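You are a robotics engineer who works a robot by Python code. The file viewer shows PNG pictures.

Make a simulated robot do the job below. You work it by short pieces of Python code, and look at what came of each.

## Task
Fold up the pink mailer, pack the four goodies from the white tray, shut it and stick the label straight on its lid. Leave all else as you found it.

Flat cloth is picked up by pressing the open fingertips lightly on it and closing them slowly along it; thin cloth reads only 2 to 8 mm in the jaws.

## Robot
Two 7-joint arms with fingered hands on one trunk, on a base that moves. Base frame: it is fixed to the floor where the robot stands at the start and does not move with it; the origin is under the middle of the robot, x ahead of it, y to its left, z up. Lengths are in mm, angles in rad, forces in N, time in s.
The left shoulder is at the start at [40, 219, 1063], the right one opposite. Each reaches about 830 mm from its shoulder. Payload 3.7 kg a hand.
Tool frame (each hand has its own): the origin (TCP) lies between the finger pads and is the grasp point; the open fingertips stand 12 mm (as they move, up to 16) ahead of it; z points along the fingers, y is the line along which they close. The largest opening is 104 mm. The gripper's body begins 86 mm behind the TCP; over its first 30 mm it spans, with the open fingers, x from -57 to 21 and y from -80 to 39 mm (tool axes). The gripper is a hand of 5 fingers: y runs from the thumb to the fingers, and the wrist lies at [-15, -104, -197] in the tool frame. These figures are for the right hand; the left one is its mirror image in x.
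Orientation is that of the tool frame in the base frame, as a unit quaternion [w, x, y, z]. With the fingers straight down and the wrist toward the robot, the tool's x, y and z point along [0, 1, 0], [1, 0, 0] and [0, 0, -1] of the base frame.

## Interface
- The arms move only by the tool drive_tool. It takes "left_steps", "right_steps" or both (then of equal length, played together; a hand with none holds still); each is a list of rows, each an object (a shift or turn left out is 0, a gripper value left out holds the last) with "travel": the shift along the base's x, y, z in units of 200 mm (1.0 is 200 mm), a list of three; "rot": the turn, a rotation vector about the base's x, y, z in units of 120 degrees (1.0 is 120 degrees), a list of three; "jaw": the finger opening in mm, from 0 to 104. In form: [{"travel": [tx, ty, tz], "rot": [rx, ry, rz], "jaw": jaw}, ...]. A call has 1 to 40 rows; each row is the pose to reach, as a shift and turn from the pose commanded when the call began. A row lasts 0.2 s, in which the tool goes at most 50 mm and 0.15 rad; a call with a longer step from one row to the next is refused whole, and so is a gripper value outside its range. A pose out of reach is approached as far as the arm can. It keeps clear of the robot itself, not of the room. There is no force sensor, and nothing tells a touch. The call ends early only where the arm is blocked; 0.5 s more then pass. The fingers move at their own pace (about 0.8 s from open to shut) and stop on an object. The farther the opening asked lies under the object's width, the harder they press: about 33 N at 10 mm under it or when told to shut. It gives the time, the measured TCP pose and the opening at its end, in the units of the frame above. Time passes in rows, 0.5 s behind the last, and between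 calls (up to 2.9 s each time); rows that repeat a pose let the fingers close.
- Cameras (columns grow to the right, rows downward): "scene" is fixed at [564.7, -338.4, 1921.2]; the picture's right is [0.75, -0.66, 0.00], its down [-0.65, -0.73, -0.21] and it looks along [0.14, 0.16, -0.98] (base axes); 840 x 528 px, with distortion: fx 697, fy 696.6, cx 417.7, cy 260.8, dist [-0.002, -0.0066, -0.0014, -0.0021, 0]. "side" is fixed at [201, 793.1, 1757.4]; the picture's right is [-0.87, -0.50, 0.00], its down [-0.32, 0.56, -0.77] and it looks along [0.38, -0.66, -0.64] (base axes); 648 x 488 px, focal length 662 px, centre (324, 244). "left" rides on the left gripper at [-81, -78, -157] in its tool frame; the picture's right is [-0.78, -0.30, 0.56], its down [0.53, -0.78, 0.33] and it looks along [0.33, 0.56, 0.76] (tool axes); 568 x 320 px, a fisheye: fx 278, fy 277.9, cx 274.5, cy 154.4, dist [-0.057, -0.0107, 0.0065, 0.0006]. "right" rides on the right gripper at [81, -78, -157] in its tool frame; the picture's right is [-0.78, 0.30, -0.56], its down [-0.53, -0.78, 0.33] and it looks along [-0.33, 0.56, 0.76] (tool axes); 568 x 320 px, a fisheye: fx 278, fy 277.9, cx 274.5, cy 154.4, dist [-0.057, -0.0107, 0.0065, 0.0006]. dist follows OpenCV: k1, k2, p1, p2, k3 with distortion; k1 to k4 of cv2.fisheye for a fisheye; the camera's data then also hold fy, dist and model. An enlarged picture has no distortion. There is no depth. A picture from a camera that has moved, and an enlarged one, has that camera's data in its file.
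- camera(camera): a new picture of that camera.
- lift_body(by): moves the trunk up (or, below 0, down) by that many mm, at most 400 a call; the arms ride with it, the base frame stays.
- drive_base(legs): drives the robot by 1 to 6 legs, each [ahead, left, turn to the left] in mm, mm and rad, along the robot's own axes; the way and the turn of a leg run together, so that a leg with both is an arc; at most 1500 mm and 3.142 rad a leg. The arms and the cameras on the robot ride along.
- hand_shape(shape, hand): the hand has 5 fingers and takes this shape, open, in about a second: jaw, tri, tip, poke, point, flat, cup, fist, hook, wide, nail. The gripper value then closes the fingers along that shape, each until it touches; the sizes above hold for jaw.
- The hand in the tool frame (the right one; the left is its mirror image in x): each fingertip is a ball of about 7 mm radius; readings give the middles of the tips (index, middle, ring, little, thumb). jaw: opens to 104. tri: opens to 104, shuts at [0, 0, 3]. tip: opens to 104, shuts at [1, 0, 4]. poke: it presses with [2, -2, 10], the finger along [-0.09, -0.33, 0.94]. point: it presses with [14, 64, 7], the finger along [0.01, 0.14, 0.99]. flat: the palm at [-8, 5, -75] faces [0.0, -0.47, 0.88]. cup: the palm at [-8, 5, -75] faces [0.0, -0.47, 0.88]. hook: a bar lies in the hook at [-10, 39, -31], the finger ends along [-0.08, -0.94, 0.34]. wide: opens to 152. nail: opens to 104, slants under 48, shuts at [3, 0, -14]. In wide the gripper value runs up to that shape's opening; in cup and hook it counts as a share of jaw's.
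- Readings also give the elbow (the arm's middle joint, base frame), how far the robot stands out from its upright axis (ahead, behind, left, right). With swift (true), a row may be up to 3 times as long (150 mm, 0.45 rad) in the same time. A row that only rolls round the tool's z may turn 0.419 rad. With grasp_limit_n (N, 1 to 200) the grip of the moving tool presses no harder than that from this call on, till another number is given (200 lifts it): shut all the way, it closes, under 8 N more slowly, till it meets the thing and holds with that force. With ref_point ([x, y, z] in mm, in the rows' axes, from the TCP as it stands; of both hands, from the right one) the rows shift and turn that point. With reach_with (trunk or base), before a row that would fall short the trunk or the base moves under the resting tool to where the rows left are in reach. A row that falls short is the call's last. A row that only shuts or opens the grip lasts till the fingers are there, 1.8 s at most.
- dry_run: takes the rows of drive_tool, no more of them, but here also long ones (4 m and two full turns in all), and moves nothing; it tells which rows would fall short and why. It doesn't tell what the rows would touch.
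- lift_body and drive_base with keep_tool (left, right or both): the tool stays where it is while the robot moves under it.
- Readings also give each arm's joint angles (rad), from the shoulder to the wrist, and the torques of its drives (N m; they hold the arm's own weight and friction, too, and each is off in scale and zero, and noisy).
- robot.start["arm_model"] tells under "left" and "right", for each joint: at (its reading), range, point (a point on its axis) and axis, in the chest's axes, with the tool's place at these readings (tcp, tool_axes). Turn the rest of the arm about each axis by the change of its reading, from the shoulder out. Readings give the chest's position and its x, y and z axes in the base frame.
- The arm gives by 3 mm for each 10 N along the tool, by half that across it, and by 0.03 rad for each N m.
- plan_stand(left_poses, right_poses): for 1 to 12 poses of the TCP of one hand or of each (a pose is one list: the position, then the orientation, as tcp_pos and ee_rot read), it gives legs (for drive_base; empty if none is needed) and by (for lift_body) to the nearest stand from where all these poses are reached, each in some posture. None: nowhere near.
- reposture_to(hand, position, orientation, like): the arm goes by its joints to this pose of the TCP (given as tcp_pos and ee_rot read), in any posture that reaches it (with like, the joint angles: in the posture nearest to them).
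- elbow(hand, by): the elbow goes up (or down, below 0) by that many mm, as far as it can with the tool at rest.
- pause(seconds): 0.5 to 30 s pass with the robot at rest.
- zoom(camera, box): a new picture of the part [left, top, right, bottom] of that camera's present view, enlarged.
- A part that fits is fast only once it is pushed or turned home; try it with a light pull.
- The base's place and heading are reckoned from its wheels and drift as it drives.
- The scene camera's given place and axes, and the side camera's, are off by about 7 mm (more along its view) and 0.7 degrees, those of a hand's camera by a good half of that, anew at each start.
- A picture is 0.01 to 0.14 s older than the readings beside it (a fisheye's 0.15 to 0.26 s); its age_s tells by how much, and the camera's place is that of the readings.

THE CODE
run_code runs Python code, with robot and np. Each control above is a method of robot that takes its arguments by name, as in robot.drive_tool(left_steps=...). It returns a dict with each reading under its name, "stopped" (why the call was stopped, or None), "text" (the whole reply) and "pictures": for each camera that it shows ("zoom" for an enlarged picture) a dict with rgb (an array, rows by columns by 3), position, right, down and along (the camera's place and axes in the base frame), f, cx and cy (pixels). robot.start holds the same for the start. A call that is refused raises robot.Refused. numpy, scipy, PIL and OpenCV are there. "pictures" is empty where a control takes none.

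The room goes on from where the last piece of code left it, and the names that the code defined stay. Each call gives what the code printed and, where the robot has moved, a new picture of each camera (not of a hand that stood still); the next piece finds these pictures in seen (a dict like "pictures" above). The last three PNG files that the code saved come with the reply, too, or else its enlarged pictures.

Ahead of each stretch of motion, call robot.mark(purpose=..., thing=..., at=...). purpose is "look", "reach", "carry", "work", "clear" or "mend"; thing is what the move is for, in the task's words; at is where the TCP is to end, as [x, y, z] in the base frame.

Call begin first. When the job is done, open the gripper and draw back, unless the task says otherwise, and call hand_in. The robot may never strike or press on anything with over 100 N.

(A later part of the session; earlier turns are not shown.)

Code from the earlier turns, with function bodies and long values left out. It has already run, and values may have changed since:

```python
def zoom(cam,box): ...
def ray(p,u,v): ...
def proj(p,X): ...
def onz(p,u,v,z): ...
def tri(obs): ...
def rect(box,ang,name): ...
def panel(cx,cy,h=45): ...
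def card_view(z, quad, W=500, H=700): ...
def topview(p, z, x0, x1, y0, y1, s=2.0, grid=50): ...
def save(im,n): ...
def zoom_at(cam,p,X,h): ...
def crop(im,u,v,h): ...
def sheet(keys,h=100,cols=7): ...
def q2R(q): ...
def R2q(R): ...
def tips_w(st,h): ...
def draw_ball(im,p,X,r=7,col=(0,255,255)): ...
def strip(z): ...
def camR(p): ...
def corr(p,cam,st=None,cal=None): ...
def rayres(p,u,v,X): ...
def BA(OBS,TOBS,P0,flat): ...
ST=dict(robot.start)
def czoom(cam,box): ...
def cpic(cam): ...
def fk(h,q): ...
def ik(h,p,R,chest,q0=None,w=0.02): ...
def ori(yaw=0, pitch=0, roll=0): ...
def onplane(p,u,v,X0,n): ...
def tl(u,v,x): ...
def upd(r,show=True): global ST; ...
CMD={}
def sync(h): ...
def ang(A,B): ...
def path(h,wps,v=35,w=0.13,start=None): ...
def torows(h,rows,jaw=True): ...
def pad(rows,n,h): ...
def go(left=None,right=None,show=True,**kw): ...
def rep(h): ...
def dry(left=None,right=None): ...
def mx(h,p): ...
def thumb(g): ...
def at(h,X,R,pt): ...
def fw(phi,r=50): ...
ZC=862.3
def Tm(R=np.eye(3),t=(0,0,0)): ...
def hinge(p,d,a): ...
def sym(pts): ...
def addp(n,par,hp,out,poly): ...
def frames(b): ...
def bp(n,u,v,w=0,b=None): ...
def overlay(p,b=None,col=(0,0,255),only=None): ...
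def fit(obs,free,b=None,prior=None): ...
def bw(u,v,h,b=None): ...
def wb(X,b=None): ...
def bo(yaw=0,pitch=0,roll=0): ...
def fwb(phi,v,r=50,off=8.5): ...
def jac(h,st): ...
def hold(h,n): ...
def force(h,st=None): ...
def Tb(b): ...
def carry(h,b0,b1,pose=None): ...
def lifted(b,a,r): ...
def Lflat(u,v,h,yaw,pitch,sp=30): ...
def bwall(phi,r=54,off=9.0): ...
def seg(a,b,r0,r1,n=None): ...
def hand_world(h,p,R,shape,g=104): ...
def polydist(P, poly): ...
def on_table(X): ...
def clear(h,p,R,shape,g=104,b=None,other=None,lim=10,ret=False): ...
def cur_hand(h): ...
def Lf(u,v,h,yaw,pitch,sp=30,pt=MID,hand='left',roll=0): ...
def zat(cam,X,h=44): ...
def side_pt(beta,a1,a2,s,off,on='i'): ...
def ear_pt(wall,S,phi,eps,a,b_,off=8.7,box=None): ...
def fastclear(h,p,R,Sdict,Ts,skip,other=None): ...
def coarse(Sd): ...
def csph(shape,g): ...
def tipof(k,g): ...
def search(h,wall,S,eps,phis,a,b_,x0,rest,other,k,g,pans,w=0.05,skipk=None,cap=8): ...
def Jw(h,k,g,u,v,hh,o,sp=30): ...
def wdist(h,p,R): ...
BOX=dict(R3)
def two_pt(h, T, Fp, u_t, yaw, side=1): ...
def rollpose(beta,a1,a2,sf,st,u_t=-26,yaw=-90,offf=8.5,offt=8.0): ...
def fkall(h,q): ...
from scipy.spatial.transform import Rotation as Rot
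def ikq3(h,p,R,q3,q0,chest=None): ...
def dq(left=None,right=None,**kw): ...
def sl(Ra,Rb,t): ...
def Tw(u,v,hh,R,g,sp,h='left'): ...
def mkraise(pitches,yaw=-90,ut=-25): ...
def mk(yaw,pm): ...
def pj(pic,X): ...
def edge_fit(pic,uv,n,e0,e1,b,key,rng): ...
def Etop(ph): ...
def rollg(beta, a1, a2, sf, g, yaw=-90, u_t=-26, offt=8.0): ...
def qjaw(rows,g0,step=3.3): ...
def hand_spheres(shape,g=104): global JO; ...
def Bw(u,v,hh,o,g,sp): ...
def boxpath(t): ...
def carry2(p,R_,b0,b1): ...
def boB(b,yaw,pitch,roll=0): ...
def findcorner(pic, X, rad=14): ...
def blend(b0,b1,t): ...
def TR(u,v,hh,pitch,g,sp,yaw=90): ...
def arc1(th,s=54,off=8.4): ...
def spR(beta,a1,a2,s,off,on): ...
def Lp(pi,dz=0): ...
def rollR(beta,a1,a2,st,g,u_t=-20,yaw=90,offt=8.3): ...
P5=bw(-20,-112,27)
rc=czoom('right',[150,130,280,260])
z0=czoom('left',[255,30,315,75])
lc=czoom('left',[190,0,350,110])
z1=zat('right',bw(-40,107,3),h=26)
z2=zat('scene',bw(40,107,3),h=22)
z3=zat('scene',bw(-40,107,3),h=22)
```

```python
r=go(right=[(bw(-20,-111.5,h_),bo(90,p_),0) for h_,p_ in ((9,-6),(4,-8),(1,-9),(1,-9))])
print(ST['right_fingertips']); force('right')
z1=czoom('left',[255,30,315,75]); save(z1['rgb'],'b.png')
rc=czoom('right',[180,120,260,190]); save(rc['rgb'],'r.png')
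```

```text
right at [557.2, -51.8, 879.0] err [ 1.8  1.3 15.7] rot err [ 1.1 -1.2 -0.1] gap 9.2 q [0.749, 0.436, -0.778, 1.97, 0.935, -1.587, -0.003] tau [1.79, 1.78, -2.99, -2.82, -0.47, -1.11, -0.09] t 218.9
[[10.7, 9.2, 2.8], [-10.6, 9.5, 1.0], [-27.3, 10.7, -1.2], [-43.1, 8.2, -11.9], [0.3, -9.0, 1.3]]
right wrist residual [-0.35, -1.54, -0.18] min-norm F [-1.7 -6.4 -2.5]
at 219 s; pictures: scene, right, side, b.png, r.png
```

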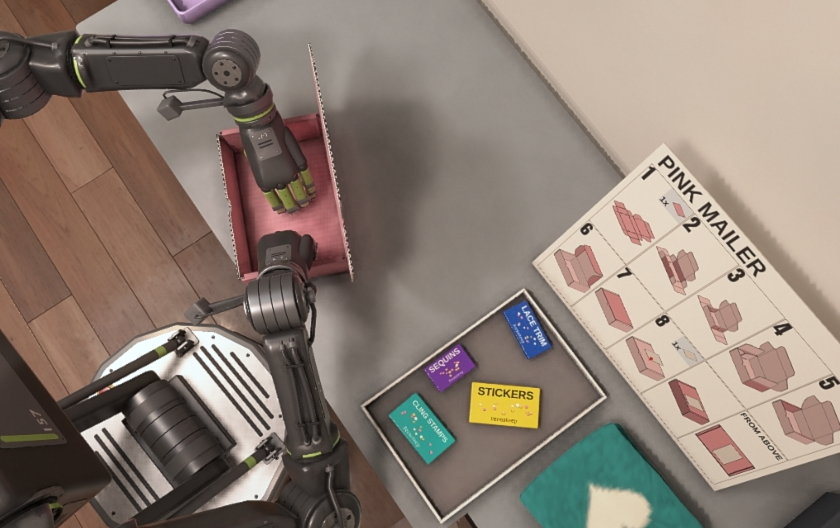

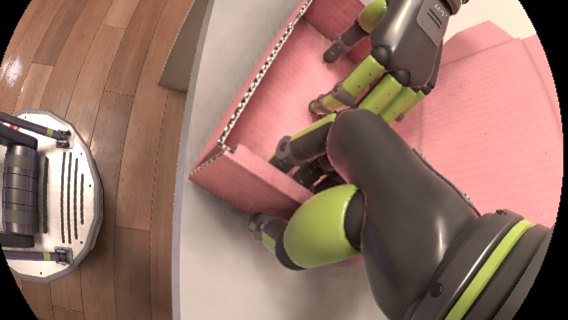

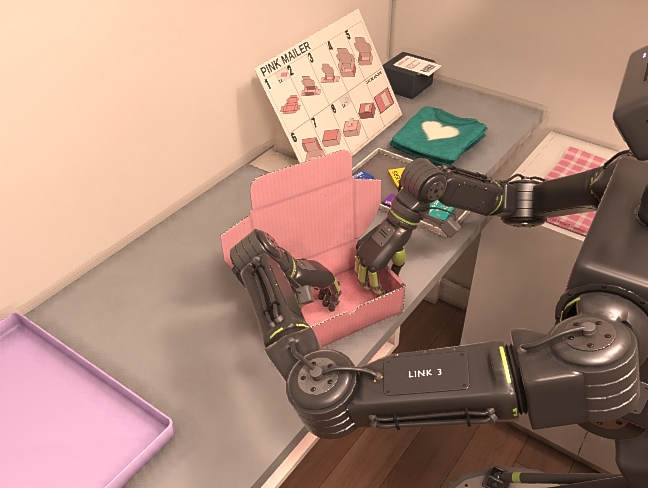

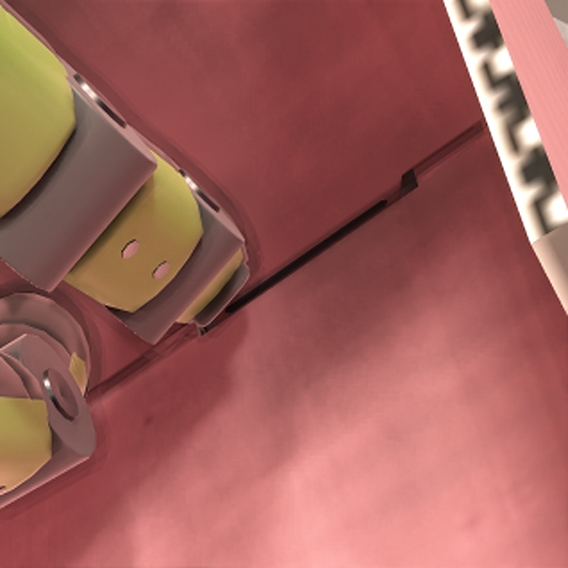

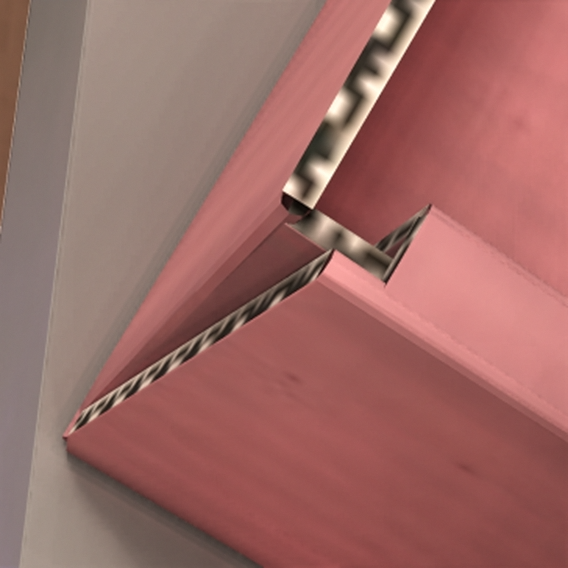

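```python
pm=wb(np.array(ST['right_tcp_pos']))
r0=[(bw(-20,-111,8),bo(90,-6),0),(bw(-20,-111,17),bo(90,-4),34),(bw(-20,-111,19),bo(90,-3),34)]
W_=[Bw(-17,-112,60,(90,0,0),34,25),Bw(-10,-120,92,(90,0,0),34,18),Bw(-5,-133,92,(90,0,0),34,12),Bw(-5,-134.5,82,(90,0,0),34,8)]
rows=r0+path('right',W_,start=r0[-1]); print(dq(right=rows))
robot.mark(purpose='work',thing='pink mailer right wall top',at=[float(x) for x in bw(-5,-134.5,66)])
r=go(right=rows)
print([ (k,np.round(wb(v),1).tolist()) for k,v in zip('imrlt',tips_w(ST,'right'))])
z1=czoom('left',[255,30,315,75]); save(z1['rgb'],'a.png')
lc=czoom('left',[190,0,350,110]); save(lc['rgb'],'l.png')
```

```text
every row is in reach
right at [556.2, -80.2, 944.2] err [-0.8  0.3 -0.1] rot err [ 0.1  0.1 -0. ] gap 33.9 q [0.771, 0.541, -0.611, 2.093, 1.107, -1.59, 0.0] tau [13.0, 1.06, 5.45, 2.75, -0.04, 0.71, 0.08] t 221.1
[('i', [-11.2, -110.7, 78.2]), ('m', [5.5, -110.6, 77.7]), ('r', [21.2, -110.2, 82.4]), ('l', [36.9, -107.5, 94.4]), ('t', [-5.1, -159.9, 78.7])]
at 221 s; pictures: scene, right, side, a.png, l.png
```

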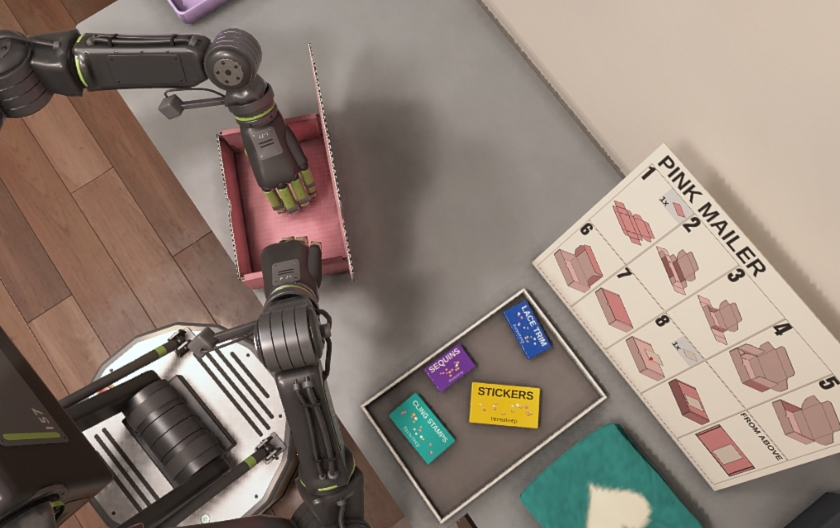

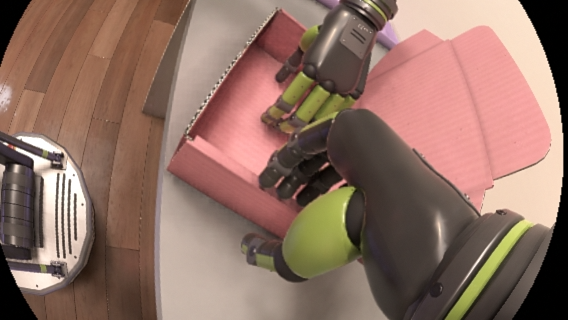

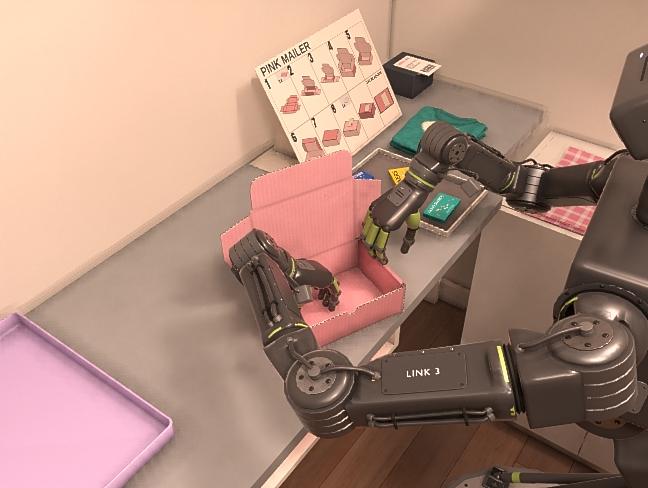

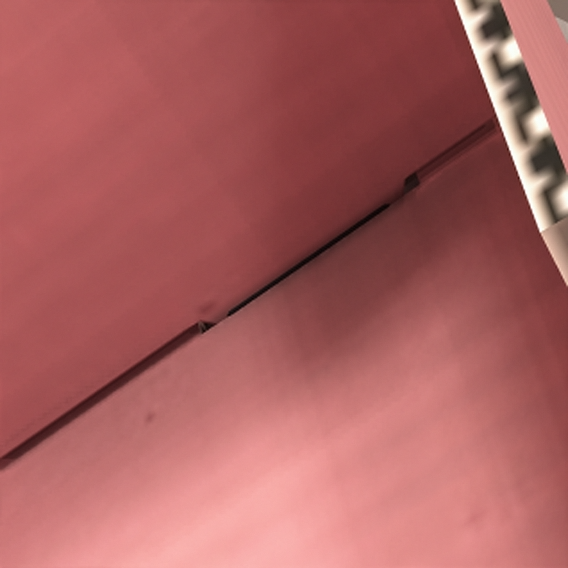

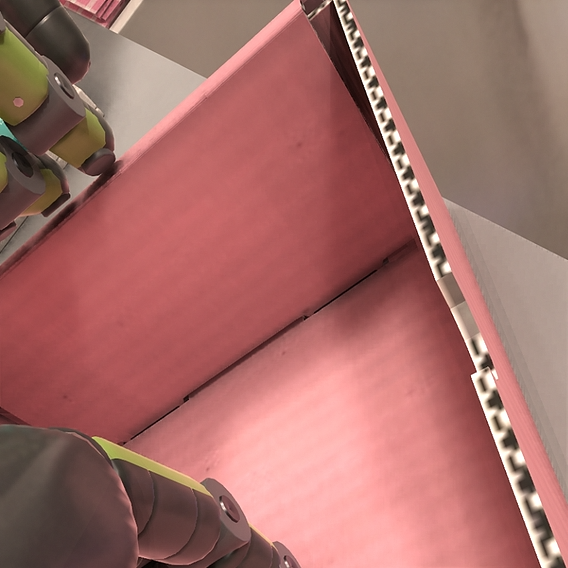

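```python
rows=[(bw(-5,-135,h_),bo(90,0),34) for h_ in (76,70,65,64)]
r=go(right=rows)
print([ (k,np.round(wb(v),1).tolist()) for k,v in zip('imrlt',tips_w(ST,'right'))])
z1=czoom('left',[255,30,315,75]); save(z1['rgb'],'b.png')
```

```text
right at [556.2, -78.1, 942.5] err [-0.5  2.8 16.2] rot err [ 2.  -1.1 -0. ] gap 34.0 q [0.74, 0.552, -0.599, 2.096, 1.098, -1.541, -0.021] tau [1.03, 4.91, -2.44, -1.55, -0.56, -2.7, -0.35] t 222.4
[('i', [-12.3, -109.9, 76.5]), ('m', [3.9, -108.1, 78.1]), ('r', [20.2, -108.5, 81.7]), ('l', [35.9, -106.2, 93.9]), ('t', [-6.2, -158.0, 76.0])]
at 222 s; pictures: scene, side, b.png
```

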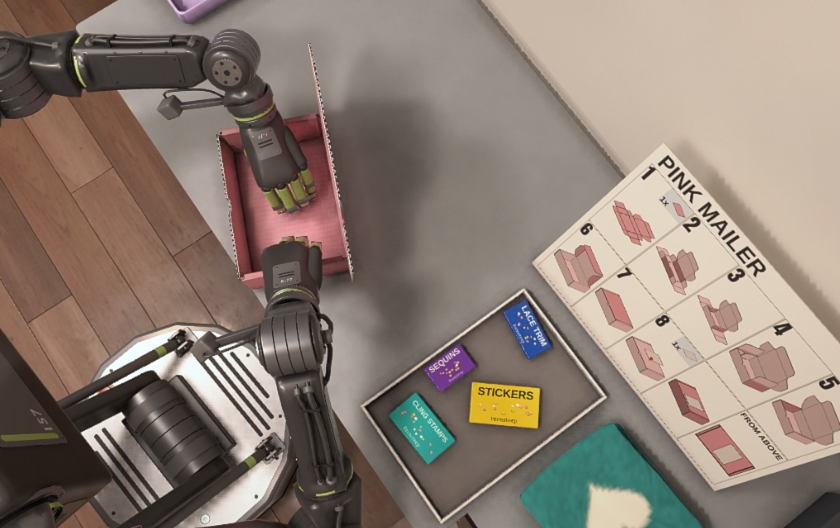

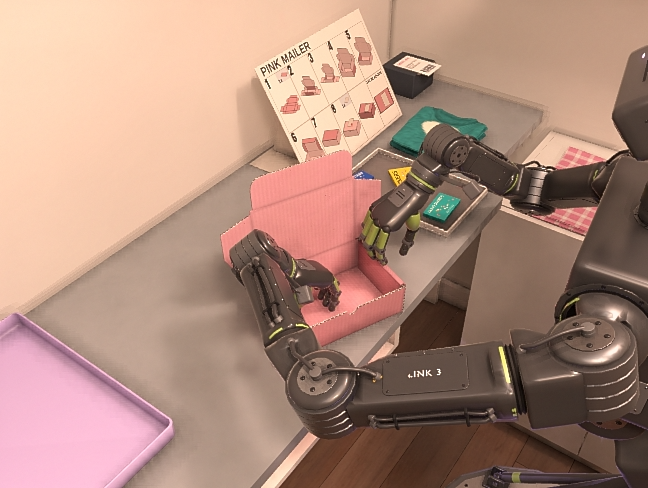

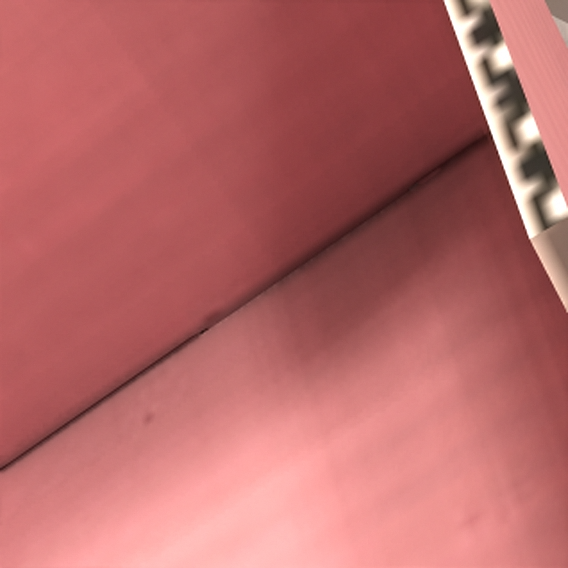

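```python
bb=czoom('side',[210,140,410,290]); save(overlay(bb),'b.png')
s1=czoom('scene',[290,30,370,290]); save(overlay(s1),'s.png')
rc=cpic('right'); save(overlay(rc),'r.png')
```

```text
at 222 s; pictures: b.png, s.png, r.png
```

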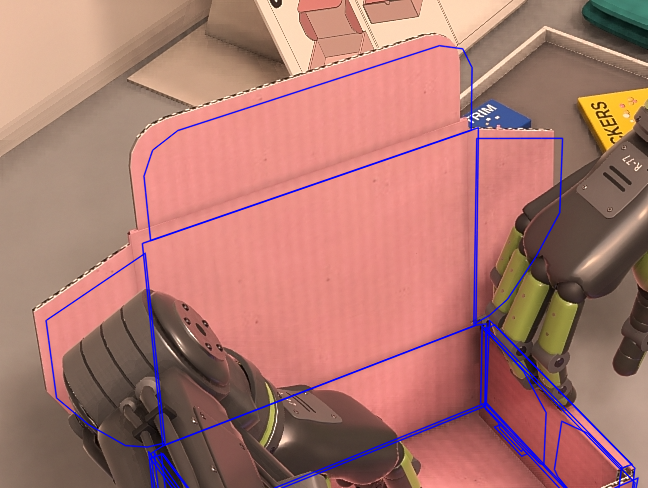

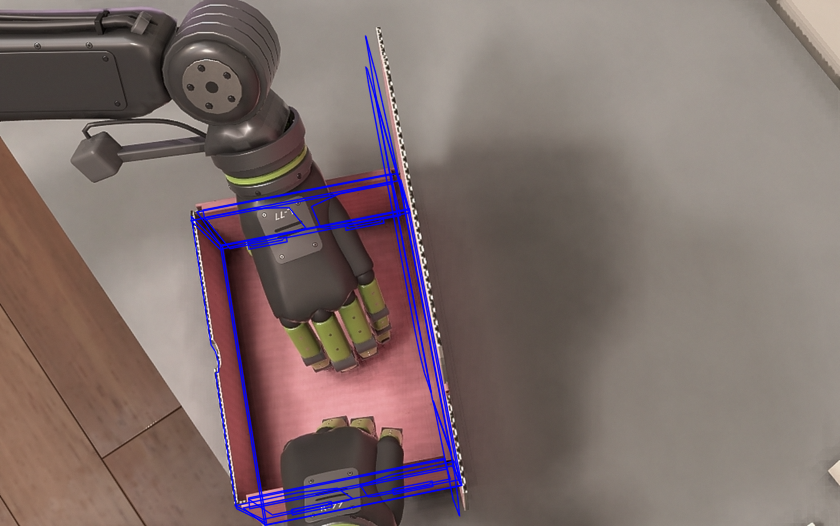

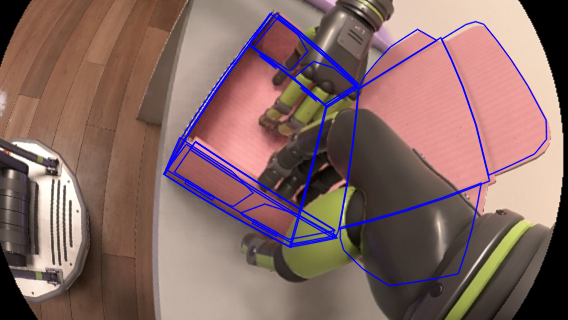

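```python
obs=[(bb,130,231,'lid',(287.7,105)),(bb,467,117,'lid',(287.7,-105)),(bb,33,310,'dL',(260,163.6)),(bb,47,390,'dL',(206.5,164)),(bb,553,130,'dR',(260,-163.6)),
(s1,379,27,'dL',(260,163.6)),(s1,465,510,'dR',(206.5,-164)),(s1,193,212,'F',(-142.4,113.5)),(s1,238,502,'F',(-142.4,-113.5)),(bb,632,469,'F',(-142.4,-113.5)),(bb,483,320,'B',(142.3,-113.3))]
res=fit(obs,['x','y','yaw','F','B','lid'],b=dict(BOX)); BOX.update({k:float(res[k]) for k in ['x','y','yaw','F','B','lid']})
Hc=wb(bp('lid',287.7,0)); Ht=wb(bp('tuck',349.8,0)); print(Hc,Ht,wb(bp('lid',144.5,0)))
lean=np.arctan2(Ht[0]-Hc[0],Ht[2]-Hc[2])
def Rbox(): return Rot.from_euler('z',BOX['yaw'],degrees=True).as_matrix()
def side_R(rho,yaw=78,down=0):
    r_=np.radians(rho); M=np.array([[-np.cos(r_),0,np.sin(r_)],[np.sin(r_),0,np.cos(r_)],[0,1,0]]).T
    return Rbox()@Rot.from_euler('z',yaw-90,degrees=True).as_matrix()@Rot.from_euler('x',-down,degrees=True).as_matrix()@M
G=52
def tuckpose(eps,offi=9.5,offt=9.5,vi=-86,s=48,yaw=80):
    a_=lean-np.radians(eps); d=np.array([np.sin(a_),np.cos(a_)]); n=np.array([np.cos(a_),-np.sin(a_)])
    I=np.array([Hc[0],Hc[2]])+s*d+offi*n
    def f(rho):
        R_=side_R(rho,yaw); T=wb(bw(I[0],vi,I[1])+R_@(tipof('t',G)-tipof('i',G)))
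        return (T[0]-Hc[0])*np.cos(lean)-(T[2]-Hc[2])*np.sin(lean)+offt
    from scipy.optimize import brentq
    rho=brentq(f,-70,60); R_=side_R(rho,yaw); return at('right',bw(I[0],vi,I[1]),R_,tipof('i',G)),R_,G,rho
for e in (0,15,30,50,70,90,102):
    p,R_,g,rho=tuckpose(e); b_=dict(BOX); b_['tuck']=e
    print(e,round(rho),np.round(wb(p+R_@tipof('t',G))),round(wdist('right',p,R_)),clear('right',p,R_,'jaw',g,b=b_,other=cur_hand('left'),lim=8))
```

```text
{'x': np.float64(631.7), 'y': np.float64(34.3), 'yaw': np.float64(-30.3), 'F': np.float64(84.8), 'B': np.float64(88.3), 'lid': np.float64(-2.9)} res [0.8 1.6 0.7 0.3 1.4 2.6 1.4 1.6 1.1 4.6 1.5]
[ 87.8   0.  208.8] [ 92.8  -0.  270.4] [76.4 -0.  67. ]
0 27 [ 77. -83. 194.] 377 i/tuck:-2 t/lid:2 t/dR:5 thenar/dR:6
15 15 [ 77. -85. 192.] 388 i/tuck:-2 t/lid:2 t/dR:4 thenar/dR:5
30 4 [ 77. -87. 190.] 397 i/tuck:-2 t/lid:2 t/dR:3 thenar/dR:4
50 -9 [ 76. -90. 185.] 408 i/tuck:-1 t/lid:2 t/dR:2 thenar/dR:4
70 -20 [ 76. -92. 177.] 416 i/tuck:0 t/lid:2 t/dR:2 thenar/dR:3
90 -26 [ 75. -93. 166.] 423 i/tuck:1 t/lid:2 t/dR:2 thenar/dR:3
102 -27 [ 74. -93. 156.] 427 i/tuck:1 t/lid:2 t/dR:2 thenar/dR:3 m/tuck:7
at 222 s; pictures: none, as the robot has not moved
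```

```python
def IR(u,v,hh,R_,g,sp,h='right'): return (at(h,bw(u,v,hh),R_,tipof('i',g)),R_,g,sp)
p0,R0t,_,rho0=tuckpose(0,offi=17,offt=14)
WT=[Bw(-5,-136,92,(90,0,0),34,16),Bw(5,-160,150,(88,28,0),44,40),IR(55,-160,245,sl(bo(86,40),R0t,0.65),G,40),IR(106,-135,258,R0t,G,30),(p0,R0t,G,18)]
WT2=[(*tuckpose(e,offt=8.5)[:3],11) for e in (2,25,50,75,92,102)]
rT1=qjaw(path('right',WT),34); rT1=[(p,R_,G if g>G-3.4 else g) for p,R_,g in rT1]; rT2=path('right',WT2,start=rT1[-1])
print(len(rT1),len(rT2),dq(right=rT1+rT2))
for i,(p,R_,g) in enumerate(rT1): print(i,np.round(wb(p+R_@tipof('i',g))),np.round(wb(p+R_@tipof('t',g))),round(g),clear('right',p,R_,'jaw',g,other=cur_hand('left'),lim=12))
Hf=wb(bp('lid',206.5,-104)); print(Hf)
def flappose(eps,yaw,pitch=62,d=50,off=9.0,side=-1,h='right',g=G,r=206.5):
    b_=dict(BOX); b_['dR' if side<0 else 'dL']=eps; n_='dR' if side<0 else 'dL'
    X=bp(n_,r,side*(104+d),-off,b=b_); R_=bo(yaw,pitch); return at(h,X,R_,tipof('i',g)),R_,g
print(wb(bp('dR',206.5,-154,-9)))
for e,yw in ((0,95),(20,92),(45,82),(70,70),(90,60),(100,56)):
    p,R_,g=flappose(e,yw); b_=dict(BOX); b_.update(dR=e,tuck=52)
    print(e,np.round(wb(p+R_@tipof('i',g))),np.round(wb(p+R_@tipof('t',g))),clear('right',p,R_,'jaw',g,b=b_,other=cur_hand('left'),lim=10))
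```

```text
19 11 every row is in reach
0 [ -12. -113.   76.] [  -5. -161.   77.] 34 m/sR:-0 i/sR:-0 m/oR:0 i/oR:0 m/iR:1 i/iR:1 r/sR:4 r/oR:4 r/iR:4 i/eFR:12
1 [ -11. -112.   91.] [  -5. -161.   91.] 34 
2 [  -9. -116.  110.] [  -4. -164.  104.] 34 
3 [  -6. -121.  130.] [  -1. -173.  116.] 40 
4 [  -3. -130.  147.] [   2. -180.  128.] 40 
5 [   1. -134.  164.] [   4. -186.  136.] 44 
6 [   6. -140.  178.] [   6. -188.  145.] 44 
7 [  13. -145.  192.] [   9. -189.  153.] 44 
8 [  20. -150.  204.] [  13. -190.  161.] 44 
9 [  29. -153.  218.] [  16. -191.  166.] 52 
10 [  38. -156.  229.] [  21. -189.  173.] 52 
11 [  47. -159.  238.] [  26. -184.  180.] 52 
12 [  55. -160.  245.] [  31. -178.  186.] 52 
13 [  68. -156.  251.] [  40. -166.  192.] 52 
14 [  88. -146.  256.] [  56. -149.  198.] 52 
15 [ 104. -136.  258.] [  69. -132.  202.] 52 t/dR:12
16 [ 111. -124.  258.] [  75. -119.  202.] 52 t/dR:5 t/lid:10
17 [ 112. -106.  257.] [  76. -101.  202.] 52 t/lid:3 t/dR:3 t/tuck:6 thenar/dR:12
18 [109. -86. 255.] [ 73. -81. 200.] 52 i/tuck:6 t/lid:6 t/tuck:9 t/dR:10 thenar/dR:11
[  81.3 -103.4  128.4]
[  90.3 -153.1  127.7]
0 [  90. -153.  128.] [  99. -184.   70.] i/dR:-2
20 [  73. -153.  129.] [  80. -184.   71.] i/dR:-1
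45 [  53. -144.  131.] [  55. -177.   73.] i/dR:-1
70 [  39. -128.  132.] [  34. -160.   74.] i/dR:-1
90 [  33. -111.  132.] [  22. -142.   75.] i/dR:-1 m/dR:8
100 [  32. -102.  132.] [  20. -132.   75.] i/dR:-1 m/dR:6 t/sR:10 t/oR:10
at 222 s; pictures: scene, side
```

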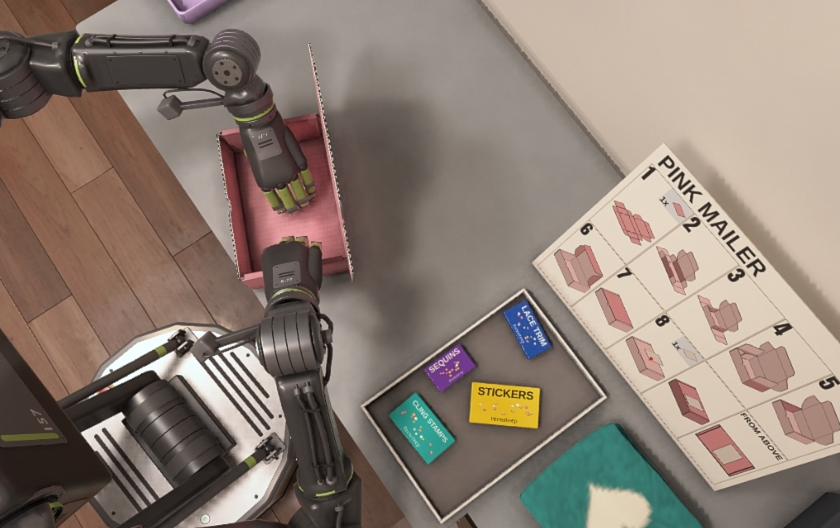

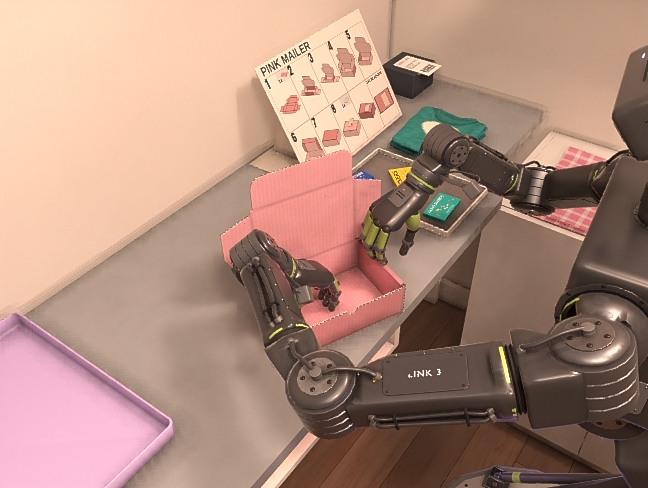

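```python
robot.mark(purpose='reach',thing='pink mailer lid tuck',at=[float(x) for x in rT1[-1][0]])
r=go(right=rT1); print(ST['right_elbow'])
print([ (k,np.round(wb(v),1).tolist()) for k,v in zip('imrlt',tips_w(ST,'right'))])
z1=czoom('left',[190,0,350,110]); save(z1['rgb'],'a.png')
s1=czoom('scene',[290,130,400,290]); save(overlay(s1),'s.png')
```

```text
right at [667.1, -89.3, 1087.6] err [-1.1 -1.6 -0.6] rot err [ 0.1  0.2 -0. ] gap 50.9 q [0.175, 0.155, -0.169, 2.026, 1.213, -0.178, -0.127] tau [9.64, -1.19, 2.28, 5.66, 0.0, 0.5, -0.01] t 226.7
[252.6, -262.4, 850.5]
[('i', [109.4, -88.0, 255.6]), ('m', [122.4, -90.3, 243.9]), ('r', [134.3, -95.8, 234.8]), ('l', [145.3, -110.4, 227.8]), ('t', [71.9, -82.3, 198.9])]
at 227 s; pictures: scene, right, side, a.png, s.png
```

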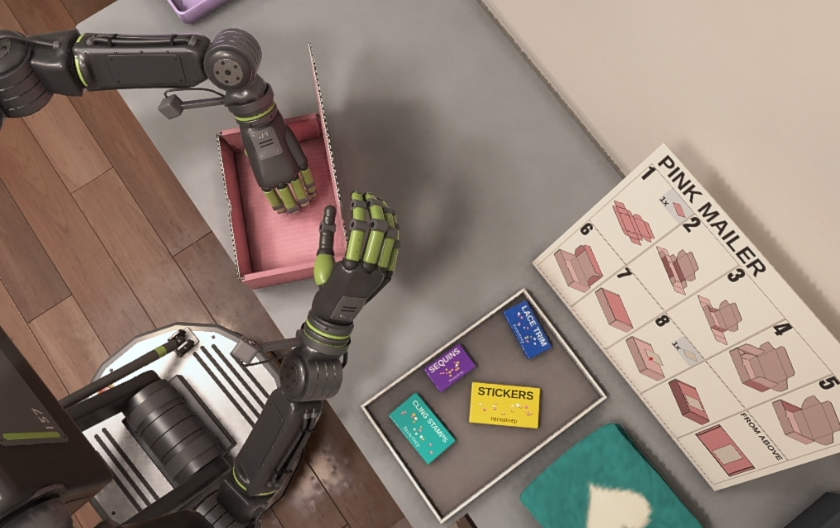

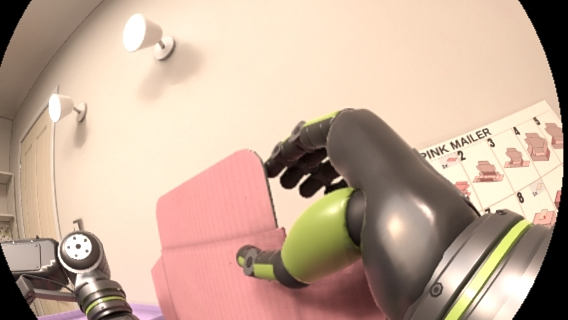

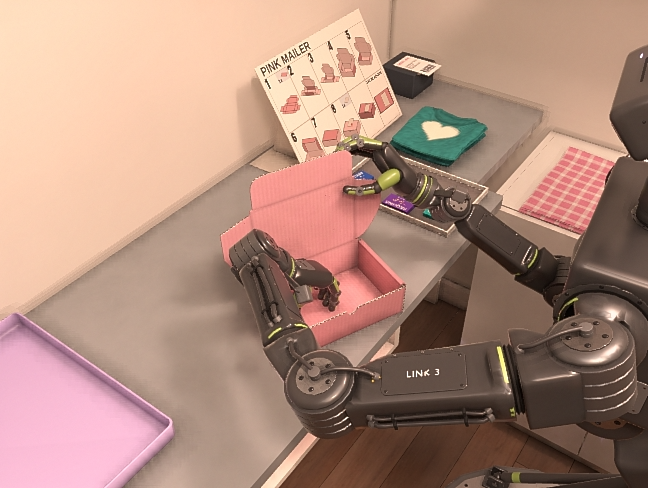

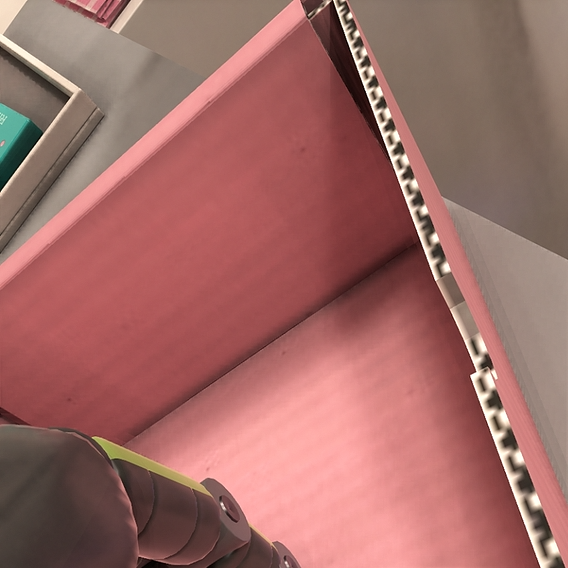

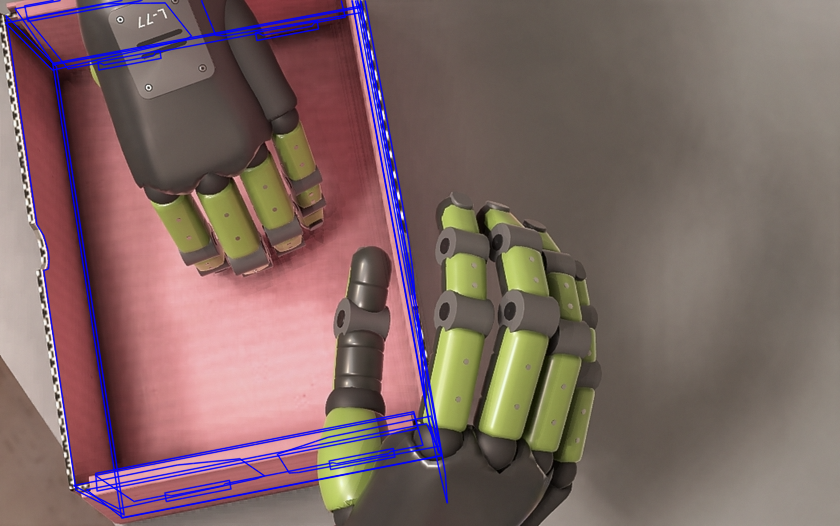

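```python
WT2=[(*tuckpose(e,offt=8.5,vi=-82,s=45)[:3],10) for e in (2,25,50,75,92,103)]
rT2=path('right',WT2)
for e,w in zip((2,25,50,75,92,103),WT2):
    b_=dict(BOX); b_['tuck']=e; print(e,clear('right',w[0],w[1],'jaw',G,b=b_,lim=8))
robot.mark(purpose='work',thing='pink mailer lid tuck',at=[float(x) for x in rT2[-1][0]])
r=go(right=rT2); rep('left')
b_=dict(BOX); b_['tuck']=103
bb=czoom('side',[210,140,410,290]); save(overlay(bb,b_),'b.png')
```

```text
2 i/tuck:-3 t/lid:1 t/dR:4 thenar/dR:4
25 i/tuck:-3 t/lid:1 t/dR:3 thenar/dR:4
50 i/tuck:-1 t/lid:1 t/dR:2 thenar/dR:3
75 i/tuck:1 t/lid:1 t/dR:1 thenar/dR:2
92 t/lid:1 t/dR:1 i/tuck:1 thenar/dR:2
103 t/lid:1 t/dR:1 i/tuck:1 thenar/dR:2 m/tuck:7
right at [635.7, -73.1, 1049.9] err [-3.4 -0.1  2.7] rot err [ 0.2 -0.2  0.5] gap 52.2 q [0.684, 0.843, -1.002, 1.742, 0.463, 0.761, 0.134] tau [10.38, 5.29, 4.96, 0.69, -0.07, -0.42, -0.03] t 229.2
left at [641.9, 72.3, 874.6] err [ 1.3 -2.7 14.3] rot err [-0.5 -0.3  0.4] gap 57.1 q [1.258, 0.478, -1.306, 1.237, 1.894, -1.361, -1.274] tau [7.02, 0.38, -0.88, 0.31, -1.91, -0.29, -0.05] t 229.2
at 229 s; pictures: scene, right, side, b.png
```

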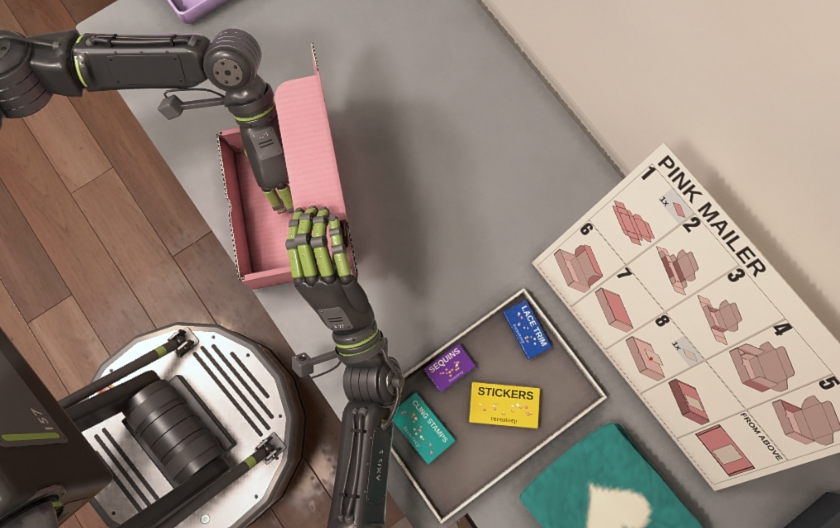

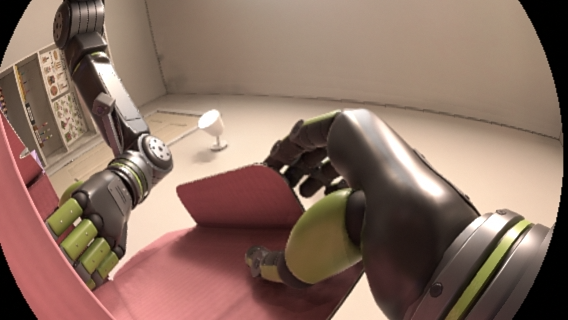

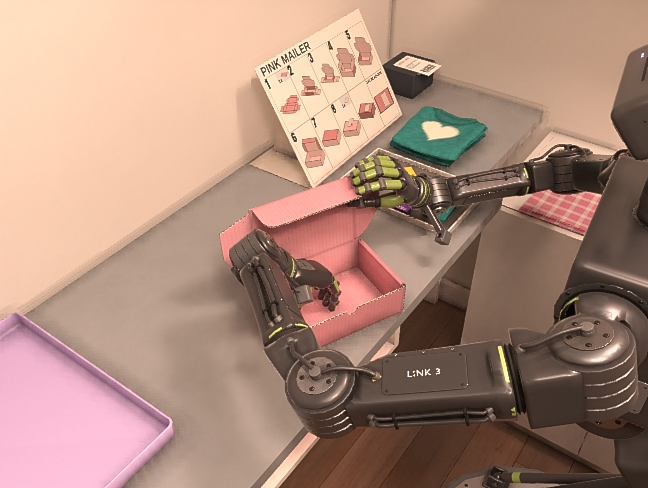

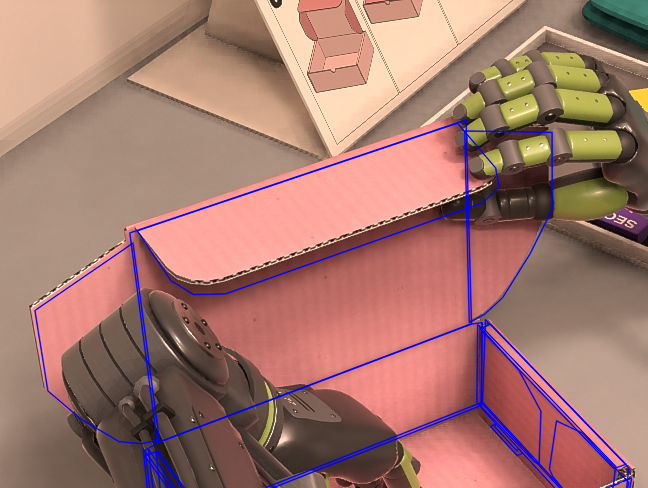

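```python
BOX.update(tuck=50)
pc,Rc,_=CMD['right']; Ic=wb(pc+Rc@tipof('i',G)); print(Ic)
Rf0=bo(95,62)
WF=[IR(Ic[0]-2,-112,Ic[2]+12,sl(Rc,Rf0,0.08),G,20),IR(45,-160,205,sl(Rc,Rf0,0.4),G,30),IR(72,-192,165,sl(Rc,Rf0,0.8),G,30),IR(99,-184,134,Rf0,G,24),IR(100,-158,128,Rf0,G,16)]
WF2=[(*flappose(e,yw),11) for e,yw in ((3,95),(22,92),(45,82),(70,70),(90,60),(101,56))]
rF1=path('right',WF); rF2=path('right',WF2,start=rF1[-1]); print(len(rF1),len(rF2),dq(right=rF1+rF2))
for i,(p,R_,g) in enumerate(rF1): print(i,np.round(wb(p+R_@tipof('i',g))),np.round(wb(p+R_@tipof('t',g))),round((p+R_@np.array([-15,-104,-197]))[2]),round((p+R_@np.array([90,-86,-168]))[2]),clear('right',p,R_,'jaw',g,other=cur_hand('left'),lim=12))
```

```text
[ 41.9 -82.  211.7]
9 10 every row is in reach
0 [ 40. -98. 222.] [  72. -106.  164.] 973 946 m/tuck:0 r/tuck:1 t/dR:4 t/lid:4 thenar/dR:6
1 [  40. -119.  223.] [  70. -129.  165.] 982 956 t/dR:7
2 [  40. -148.  213.] [  66. -161.  153.] 986 965 t/dR:10
3 [  52. -168.  198.] [  72. -187.  138.] 987 972 
4 [  66. -186.  178.] [  82. -209.  118.] 984 975 
5 [  76. -192.  157.] [  89. -220.   98.] 979 976 
6 [  95. -186.  137.] [ 105. -217.   79.] 970 971 
7 [ 103. -177.  130.] [ 112. -208.   73.] 966 969 
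8 [ 100. -158.  128.] [ 109. -189.   70.] 964 966 i/dR:8
at 229 s; pictures: scene, side
```

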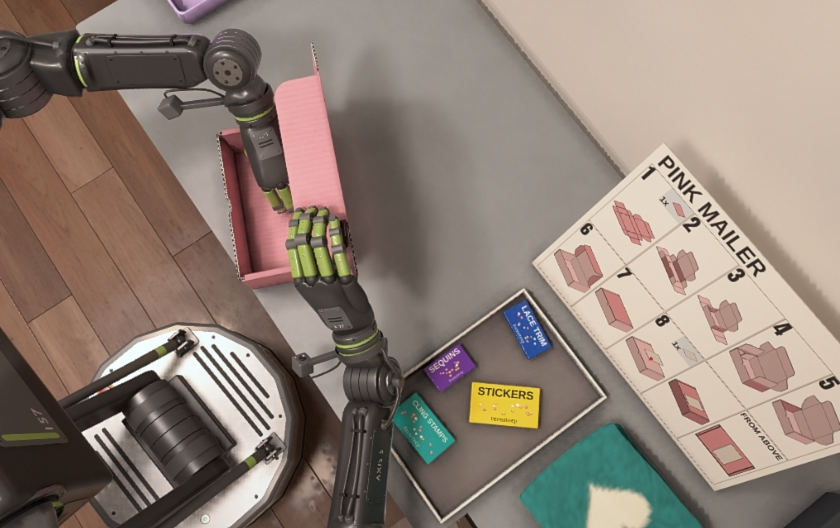

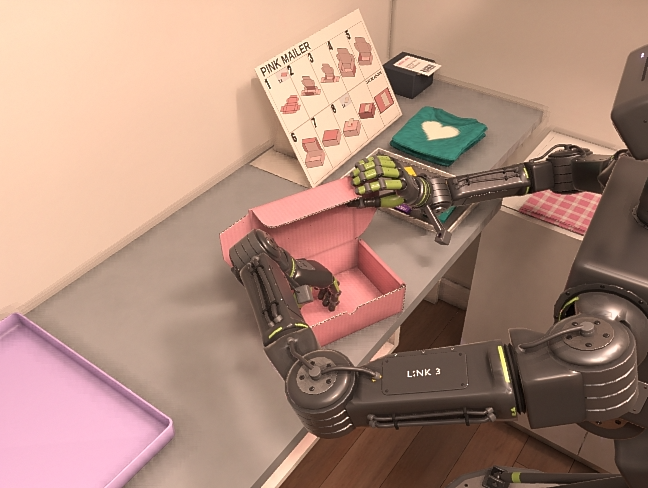

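```python
Rf0=bo(95,54)
WF=[IR(Ic[0]-2,-112,Ic[2]+12,sl(Rc,Rf0,0.08),G,20),IR(45,-160,205,sl(Rc,Rf0,0.4),G,30),IR(72,-194,165,sl(Rc,Rf0,0.8),G,30),IR(100,-184,134,Rf0,G,24),IR(101,-158,127,Rf0,G,16)]
WF2=[(*flappose(e,yw,pitch=54),11) for e,yw in ((3,95),(22,92),(45,82),(70,70),(90,60),(102,56))]
rF1=path('right',WF); rF2=path('right',WF2,start=rF1[-1]); ok=dq(right=rF1+rF2); print(ok)
print([round((p+R_@np.array([-15,-104,-197]))[2]) for p,R_,g in rF1+rF2])
print([clear('right',p,R_,'jaw',g,lim=8) for p,R_,g in rF1[3:]])
if ok.startswith('every'):
    robot.mark(purpose='work',thing='pink mailer right dust flap',at=[float(x) for x in rF2[-1][0]])
    r=go(right=rF1+rF2); rep('left'); print(ST['right_elbow'])
    b_=dict(BOX); b_['dR']=100
    bb=czoom('side',[210,140,410,290]); save(overlay(bb,b_),'b.png')
```

```text
every row is in reach
[974, 983, 994, 1000, 1005, 1008, 1006, 1003, 999, 997, 997, 998, 999, 1000, 1000, 1001, 1001, 1002, 1002, 1002, 1002]
['', '', '', '', '', '', '']
right at [589.7, -83.6, 970.9] err [-2.1  0.6  0.5] rot err [ 0.1  0.2 -0.3] gap 53.1 q [-0.038, 0.417, -0.36, 2.374, 0.065, -0.578, 0.326] tau [6.34, 0.66, 1.99, 5.49, -0.11, 1.21, 0.18] t 233.9
left at [641.9, 72.2, 874.6] err [ 1.3 -2.8 14.3] rot err [-0.5 -0.3  0.4] gap 57.1 q [1.26, 0.478, -1.306, 1.237, 1.894, -1.361, -1.272] tau [6.51, 0.34, -0.46, 0.2, -1.72, -0.3, -0.12] t 233.9
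[186.2, -344.0, 861.2]
at 234 s; pictures: scene, right, side, b.png
```

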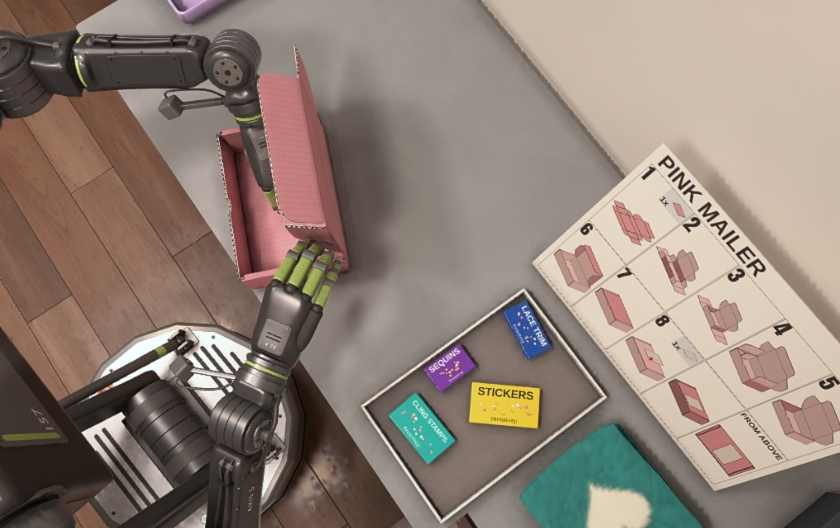

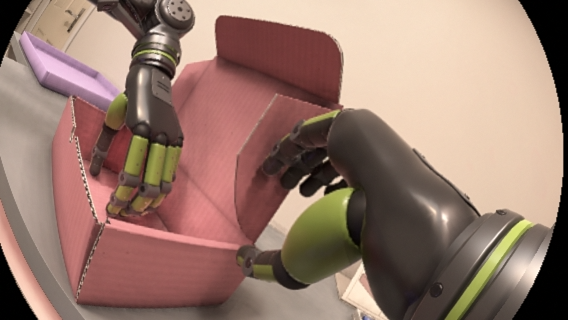

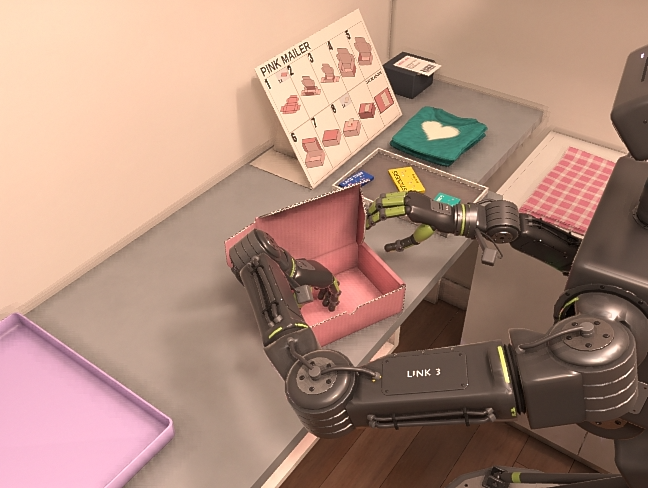

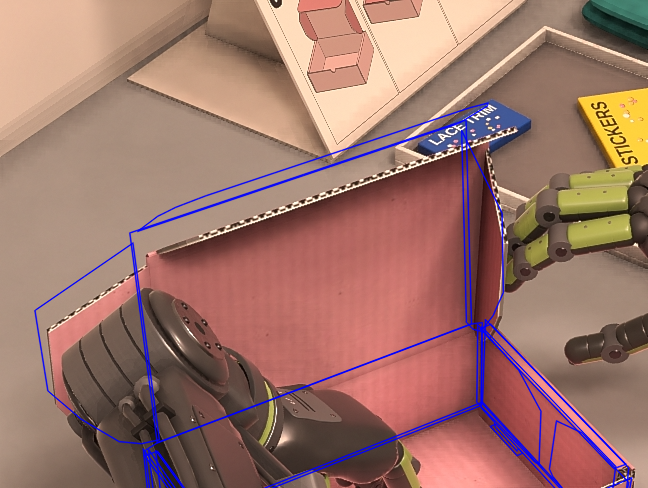

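```python
BOX.update(dR=53,lid=3,tuck=50)
B0=dict(BOX); B1=dict(BOX); B1.update(x=630,y=-8,yaw=3)
pL,RL,gL=CMD['left']; pL1=pL+np.array([0,0,5.])
ts=[0,0,0,0.04,0.14,0.28,0.43,0.58,0.73,0.86,0.96,1]
rowsL=[(*carry2(pL if i<1 else pL1,RL,B0,blend(B0,B1,t)),gL) for i,t in enumerate(ts)]
pc,Rc,_=CMD['right']; Ic=wb(pc+Rc@tipof('i',G))
WRr=[IR(Ic[0]-8,Ic[1]-26,Ic[2]+6,bo(54,50),G,18),(np.array([545,-122,1000.]),ori(16,32),60,30),(np.array([560,-100,1005.]),ori(4,10),80,22),(np.array([590,-60,985.]),ori(0,2),80,22)]
rowsR=qjaw(path('right',WRr),G); rowsR=[(p,R_,80 if g>76 else g) for p,R_,g in rowsR]
n=max(len(rowsL),len(rowsR)); print(len(rowsL),len(rowsR)); ts+= [1]*(n-len(ts)); rowsL+=[rowsL[-1]]*(n-len(rowsL)); rowsR+=[rowsR[-1]]*(n-len(rowsR))
for i in range(n):
    b_=blend(B0,B1,ts[i]); pl=rowsL[i][0].copy(); pl[2]=ZC+12
    print(i,round(b_['yaw']),np.round(rowsR[i][0]),clear('right',*rowsR[i][:2],'jaw',rowsR[i][2],b=b_,other=hand_world('left',pl,rowsL[i][1],'jaw',60),lim=30))
print(dq(left=rowsL,right=rowsR))
```

```text
12 11
0 -30 [579. -95. 974.] m/dR:-10 i/dR:5 r/dR:5 l/dR:24
1 -30 [ 568. -104.  979.] m/dR:-3 i/dR:1 r/dR:14
2 -30 [ 556. -113.  988.] i/dR:-2 m/dR:4 r/dR:21
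3 -29 [ 547. -120.  997.] i/dR:7 m/dR:10 r/dR:26
4 -26 [ 545. -122. 1001.] m/dR:9 i/dR:12 r/dR:23
5 -21 [ 548. -118. 1003.] m/dR:7 r/dR:16 i/dR:19
6 -16 [ 552. -111. 1004.] m/dR:12 r/dR:12 l/dR:26 i/dR:29
7 -11 [ 558. -103. 1005.] r/dR:14 m/dR:21 l/dR:22
8 -6 [ 565.  -93. 1003.] r/dR:24 l/dR:25
9 -2 [576. -78. 996.] 
10 2 [590. -60. 985.] 
11 3 [590. -60. 985.] 
right hand would fall short: row 3, 4, 5, 6, 7, 8, 9, 10 (row 3: joint 4 at its end (1 is at the shoulder); short by 15.0 mm and 0.105 rad; another posture of the arm reaches the last pose; with reach_with the robot looks for a pl
at 234 s; pictures: scene, side
```

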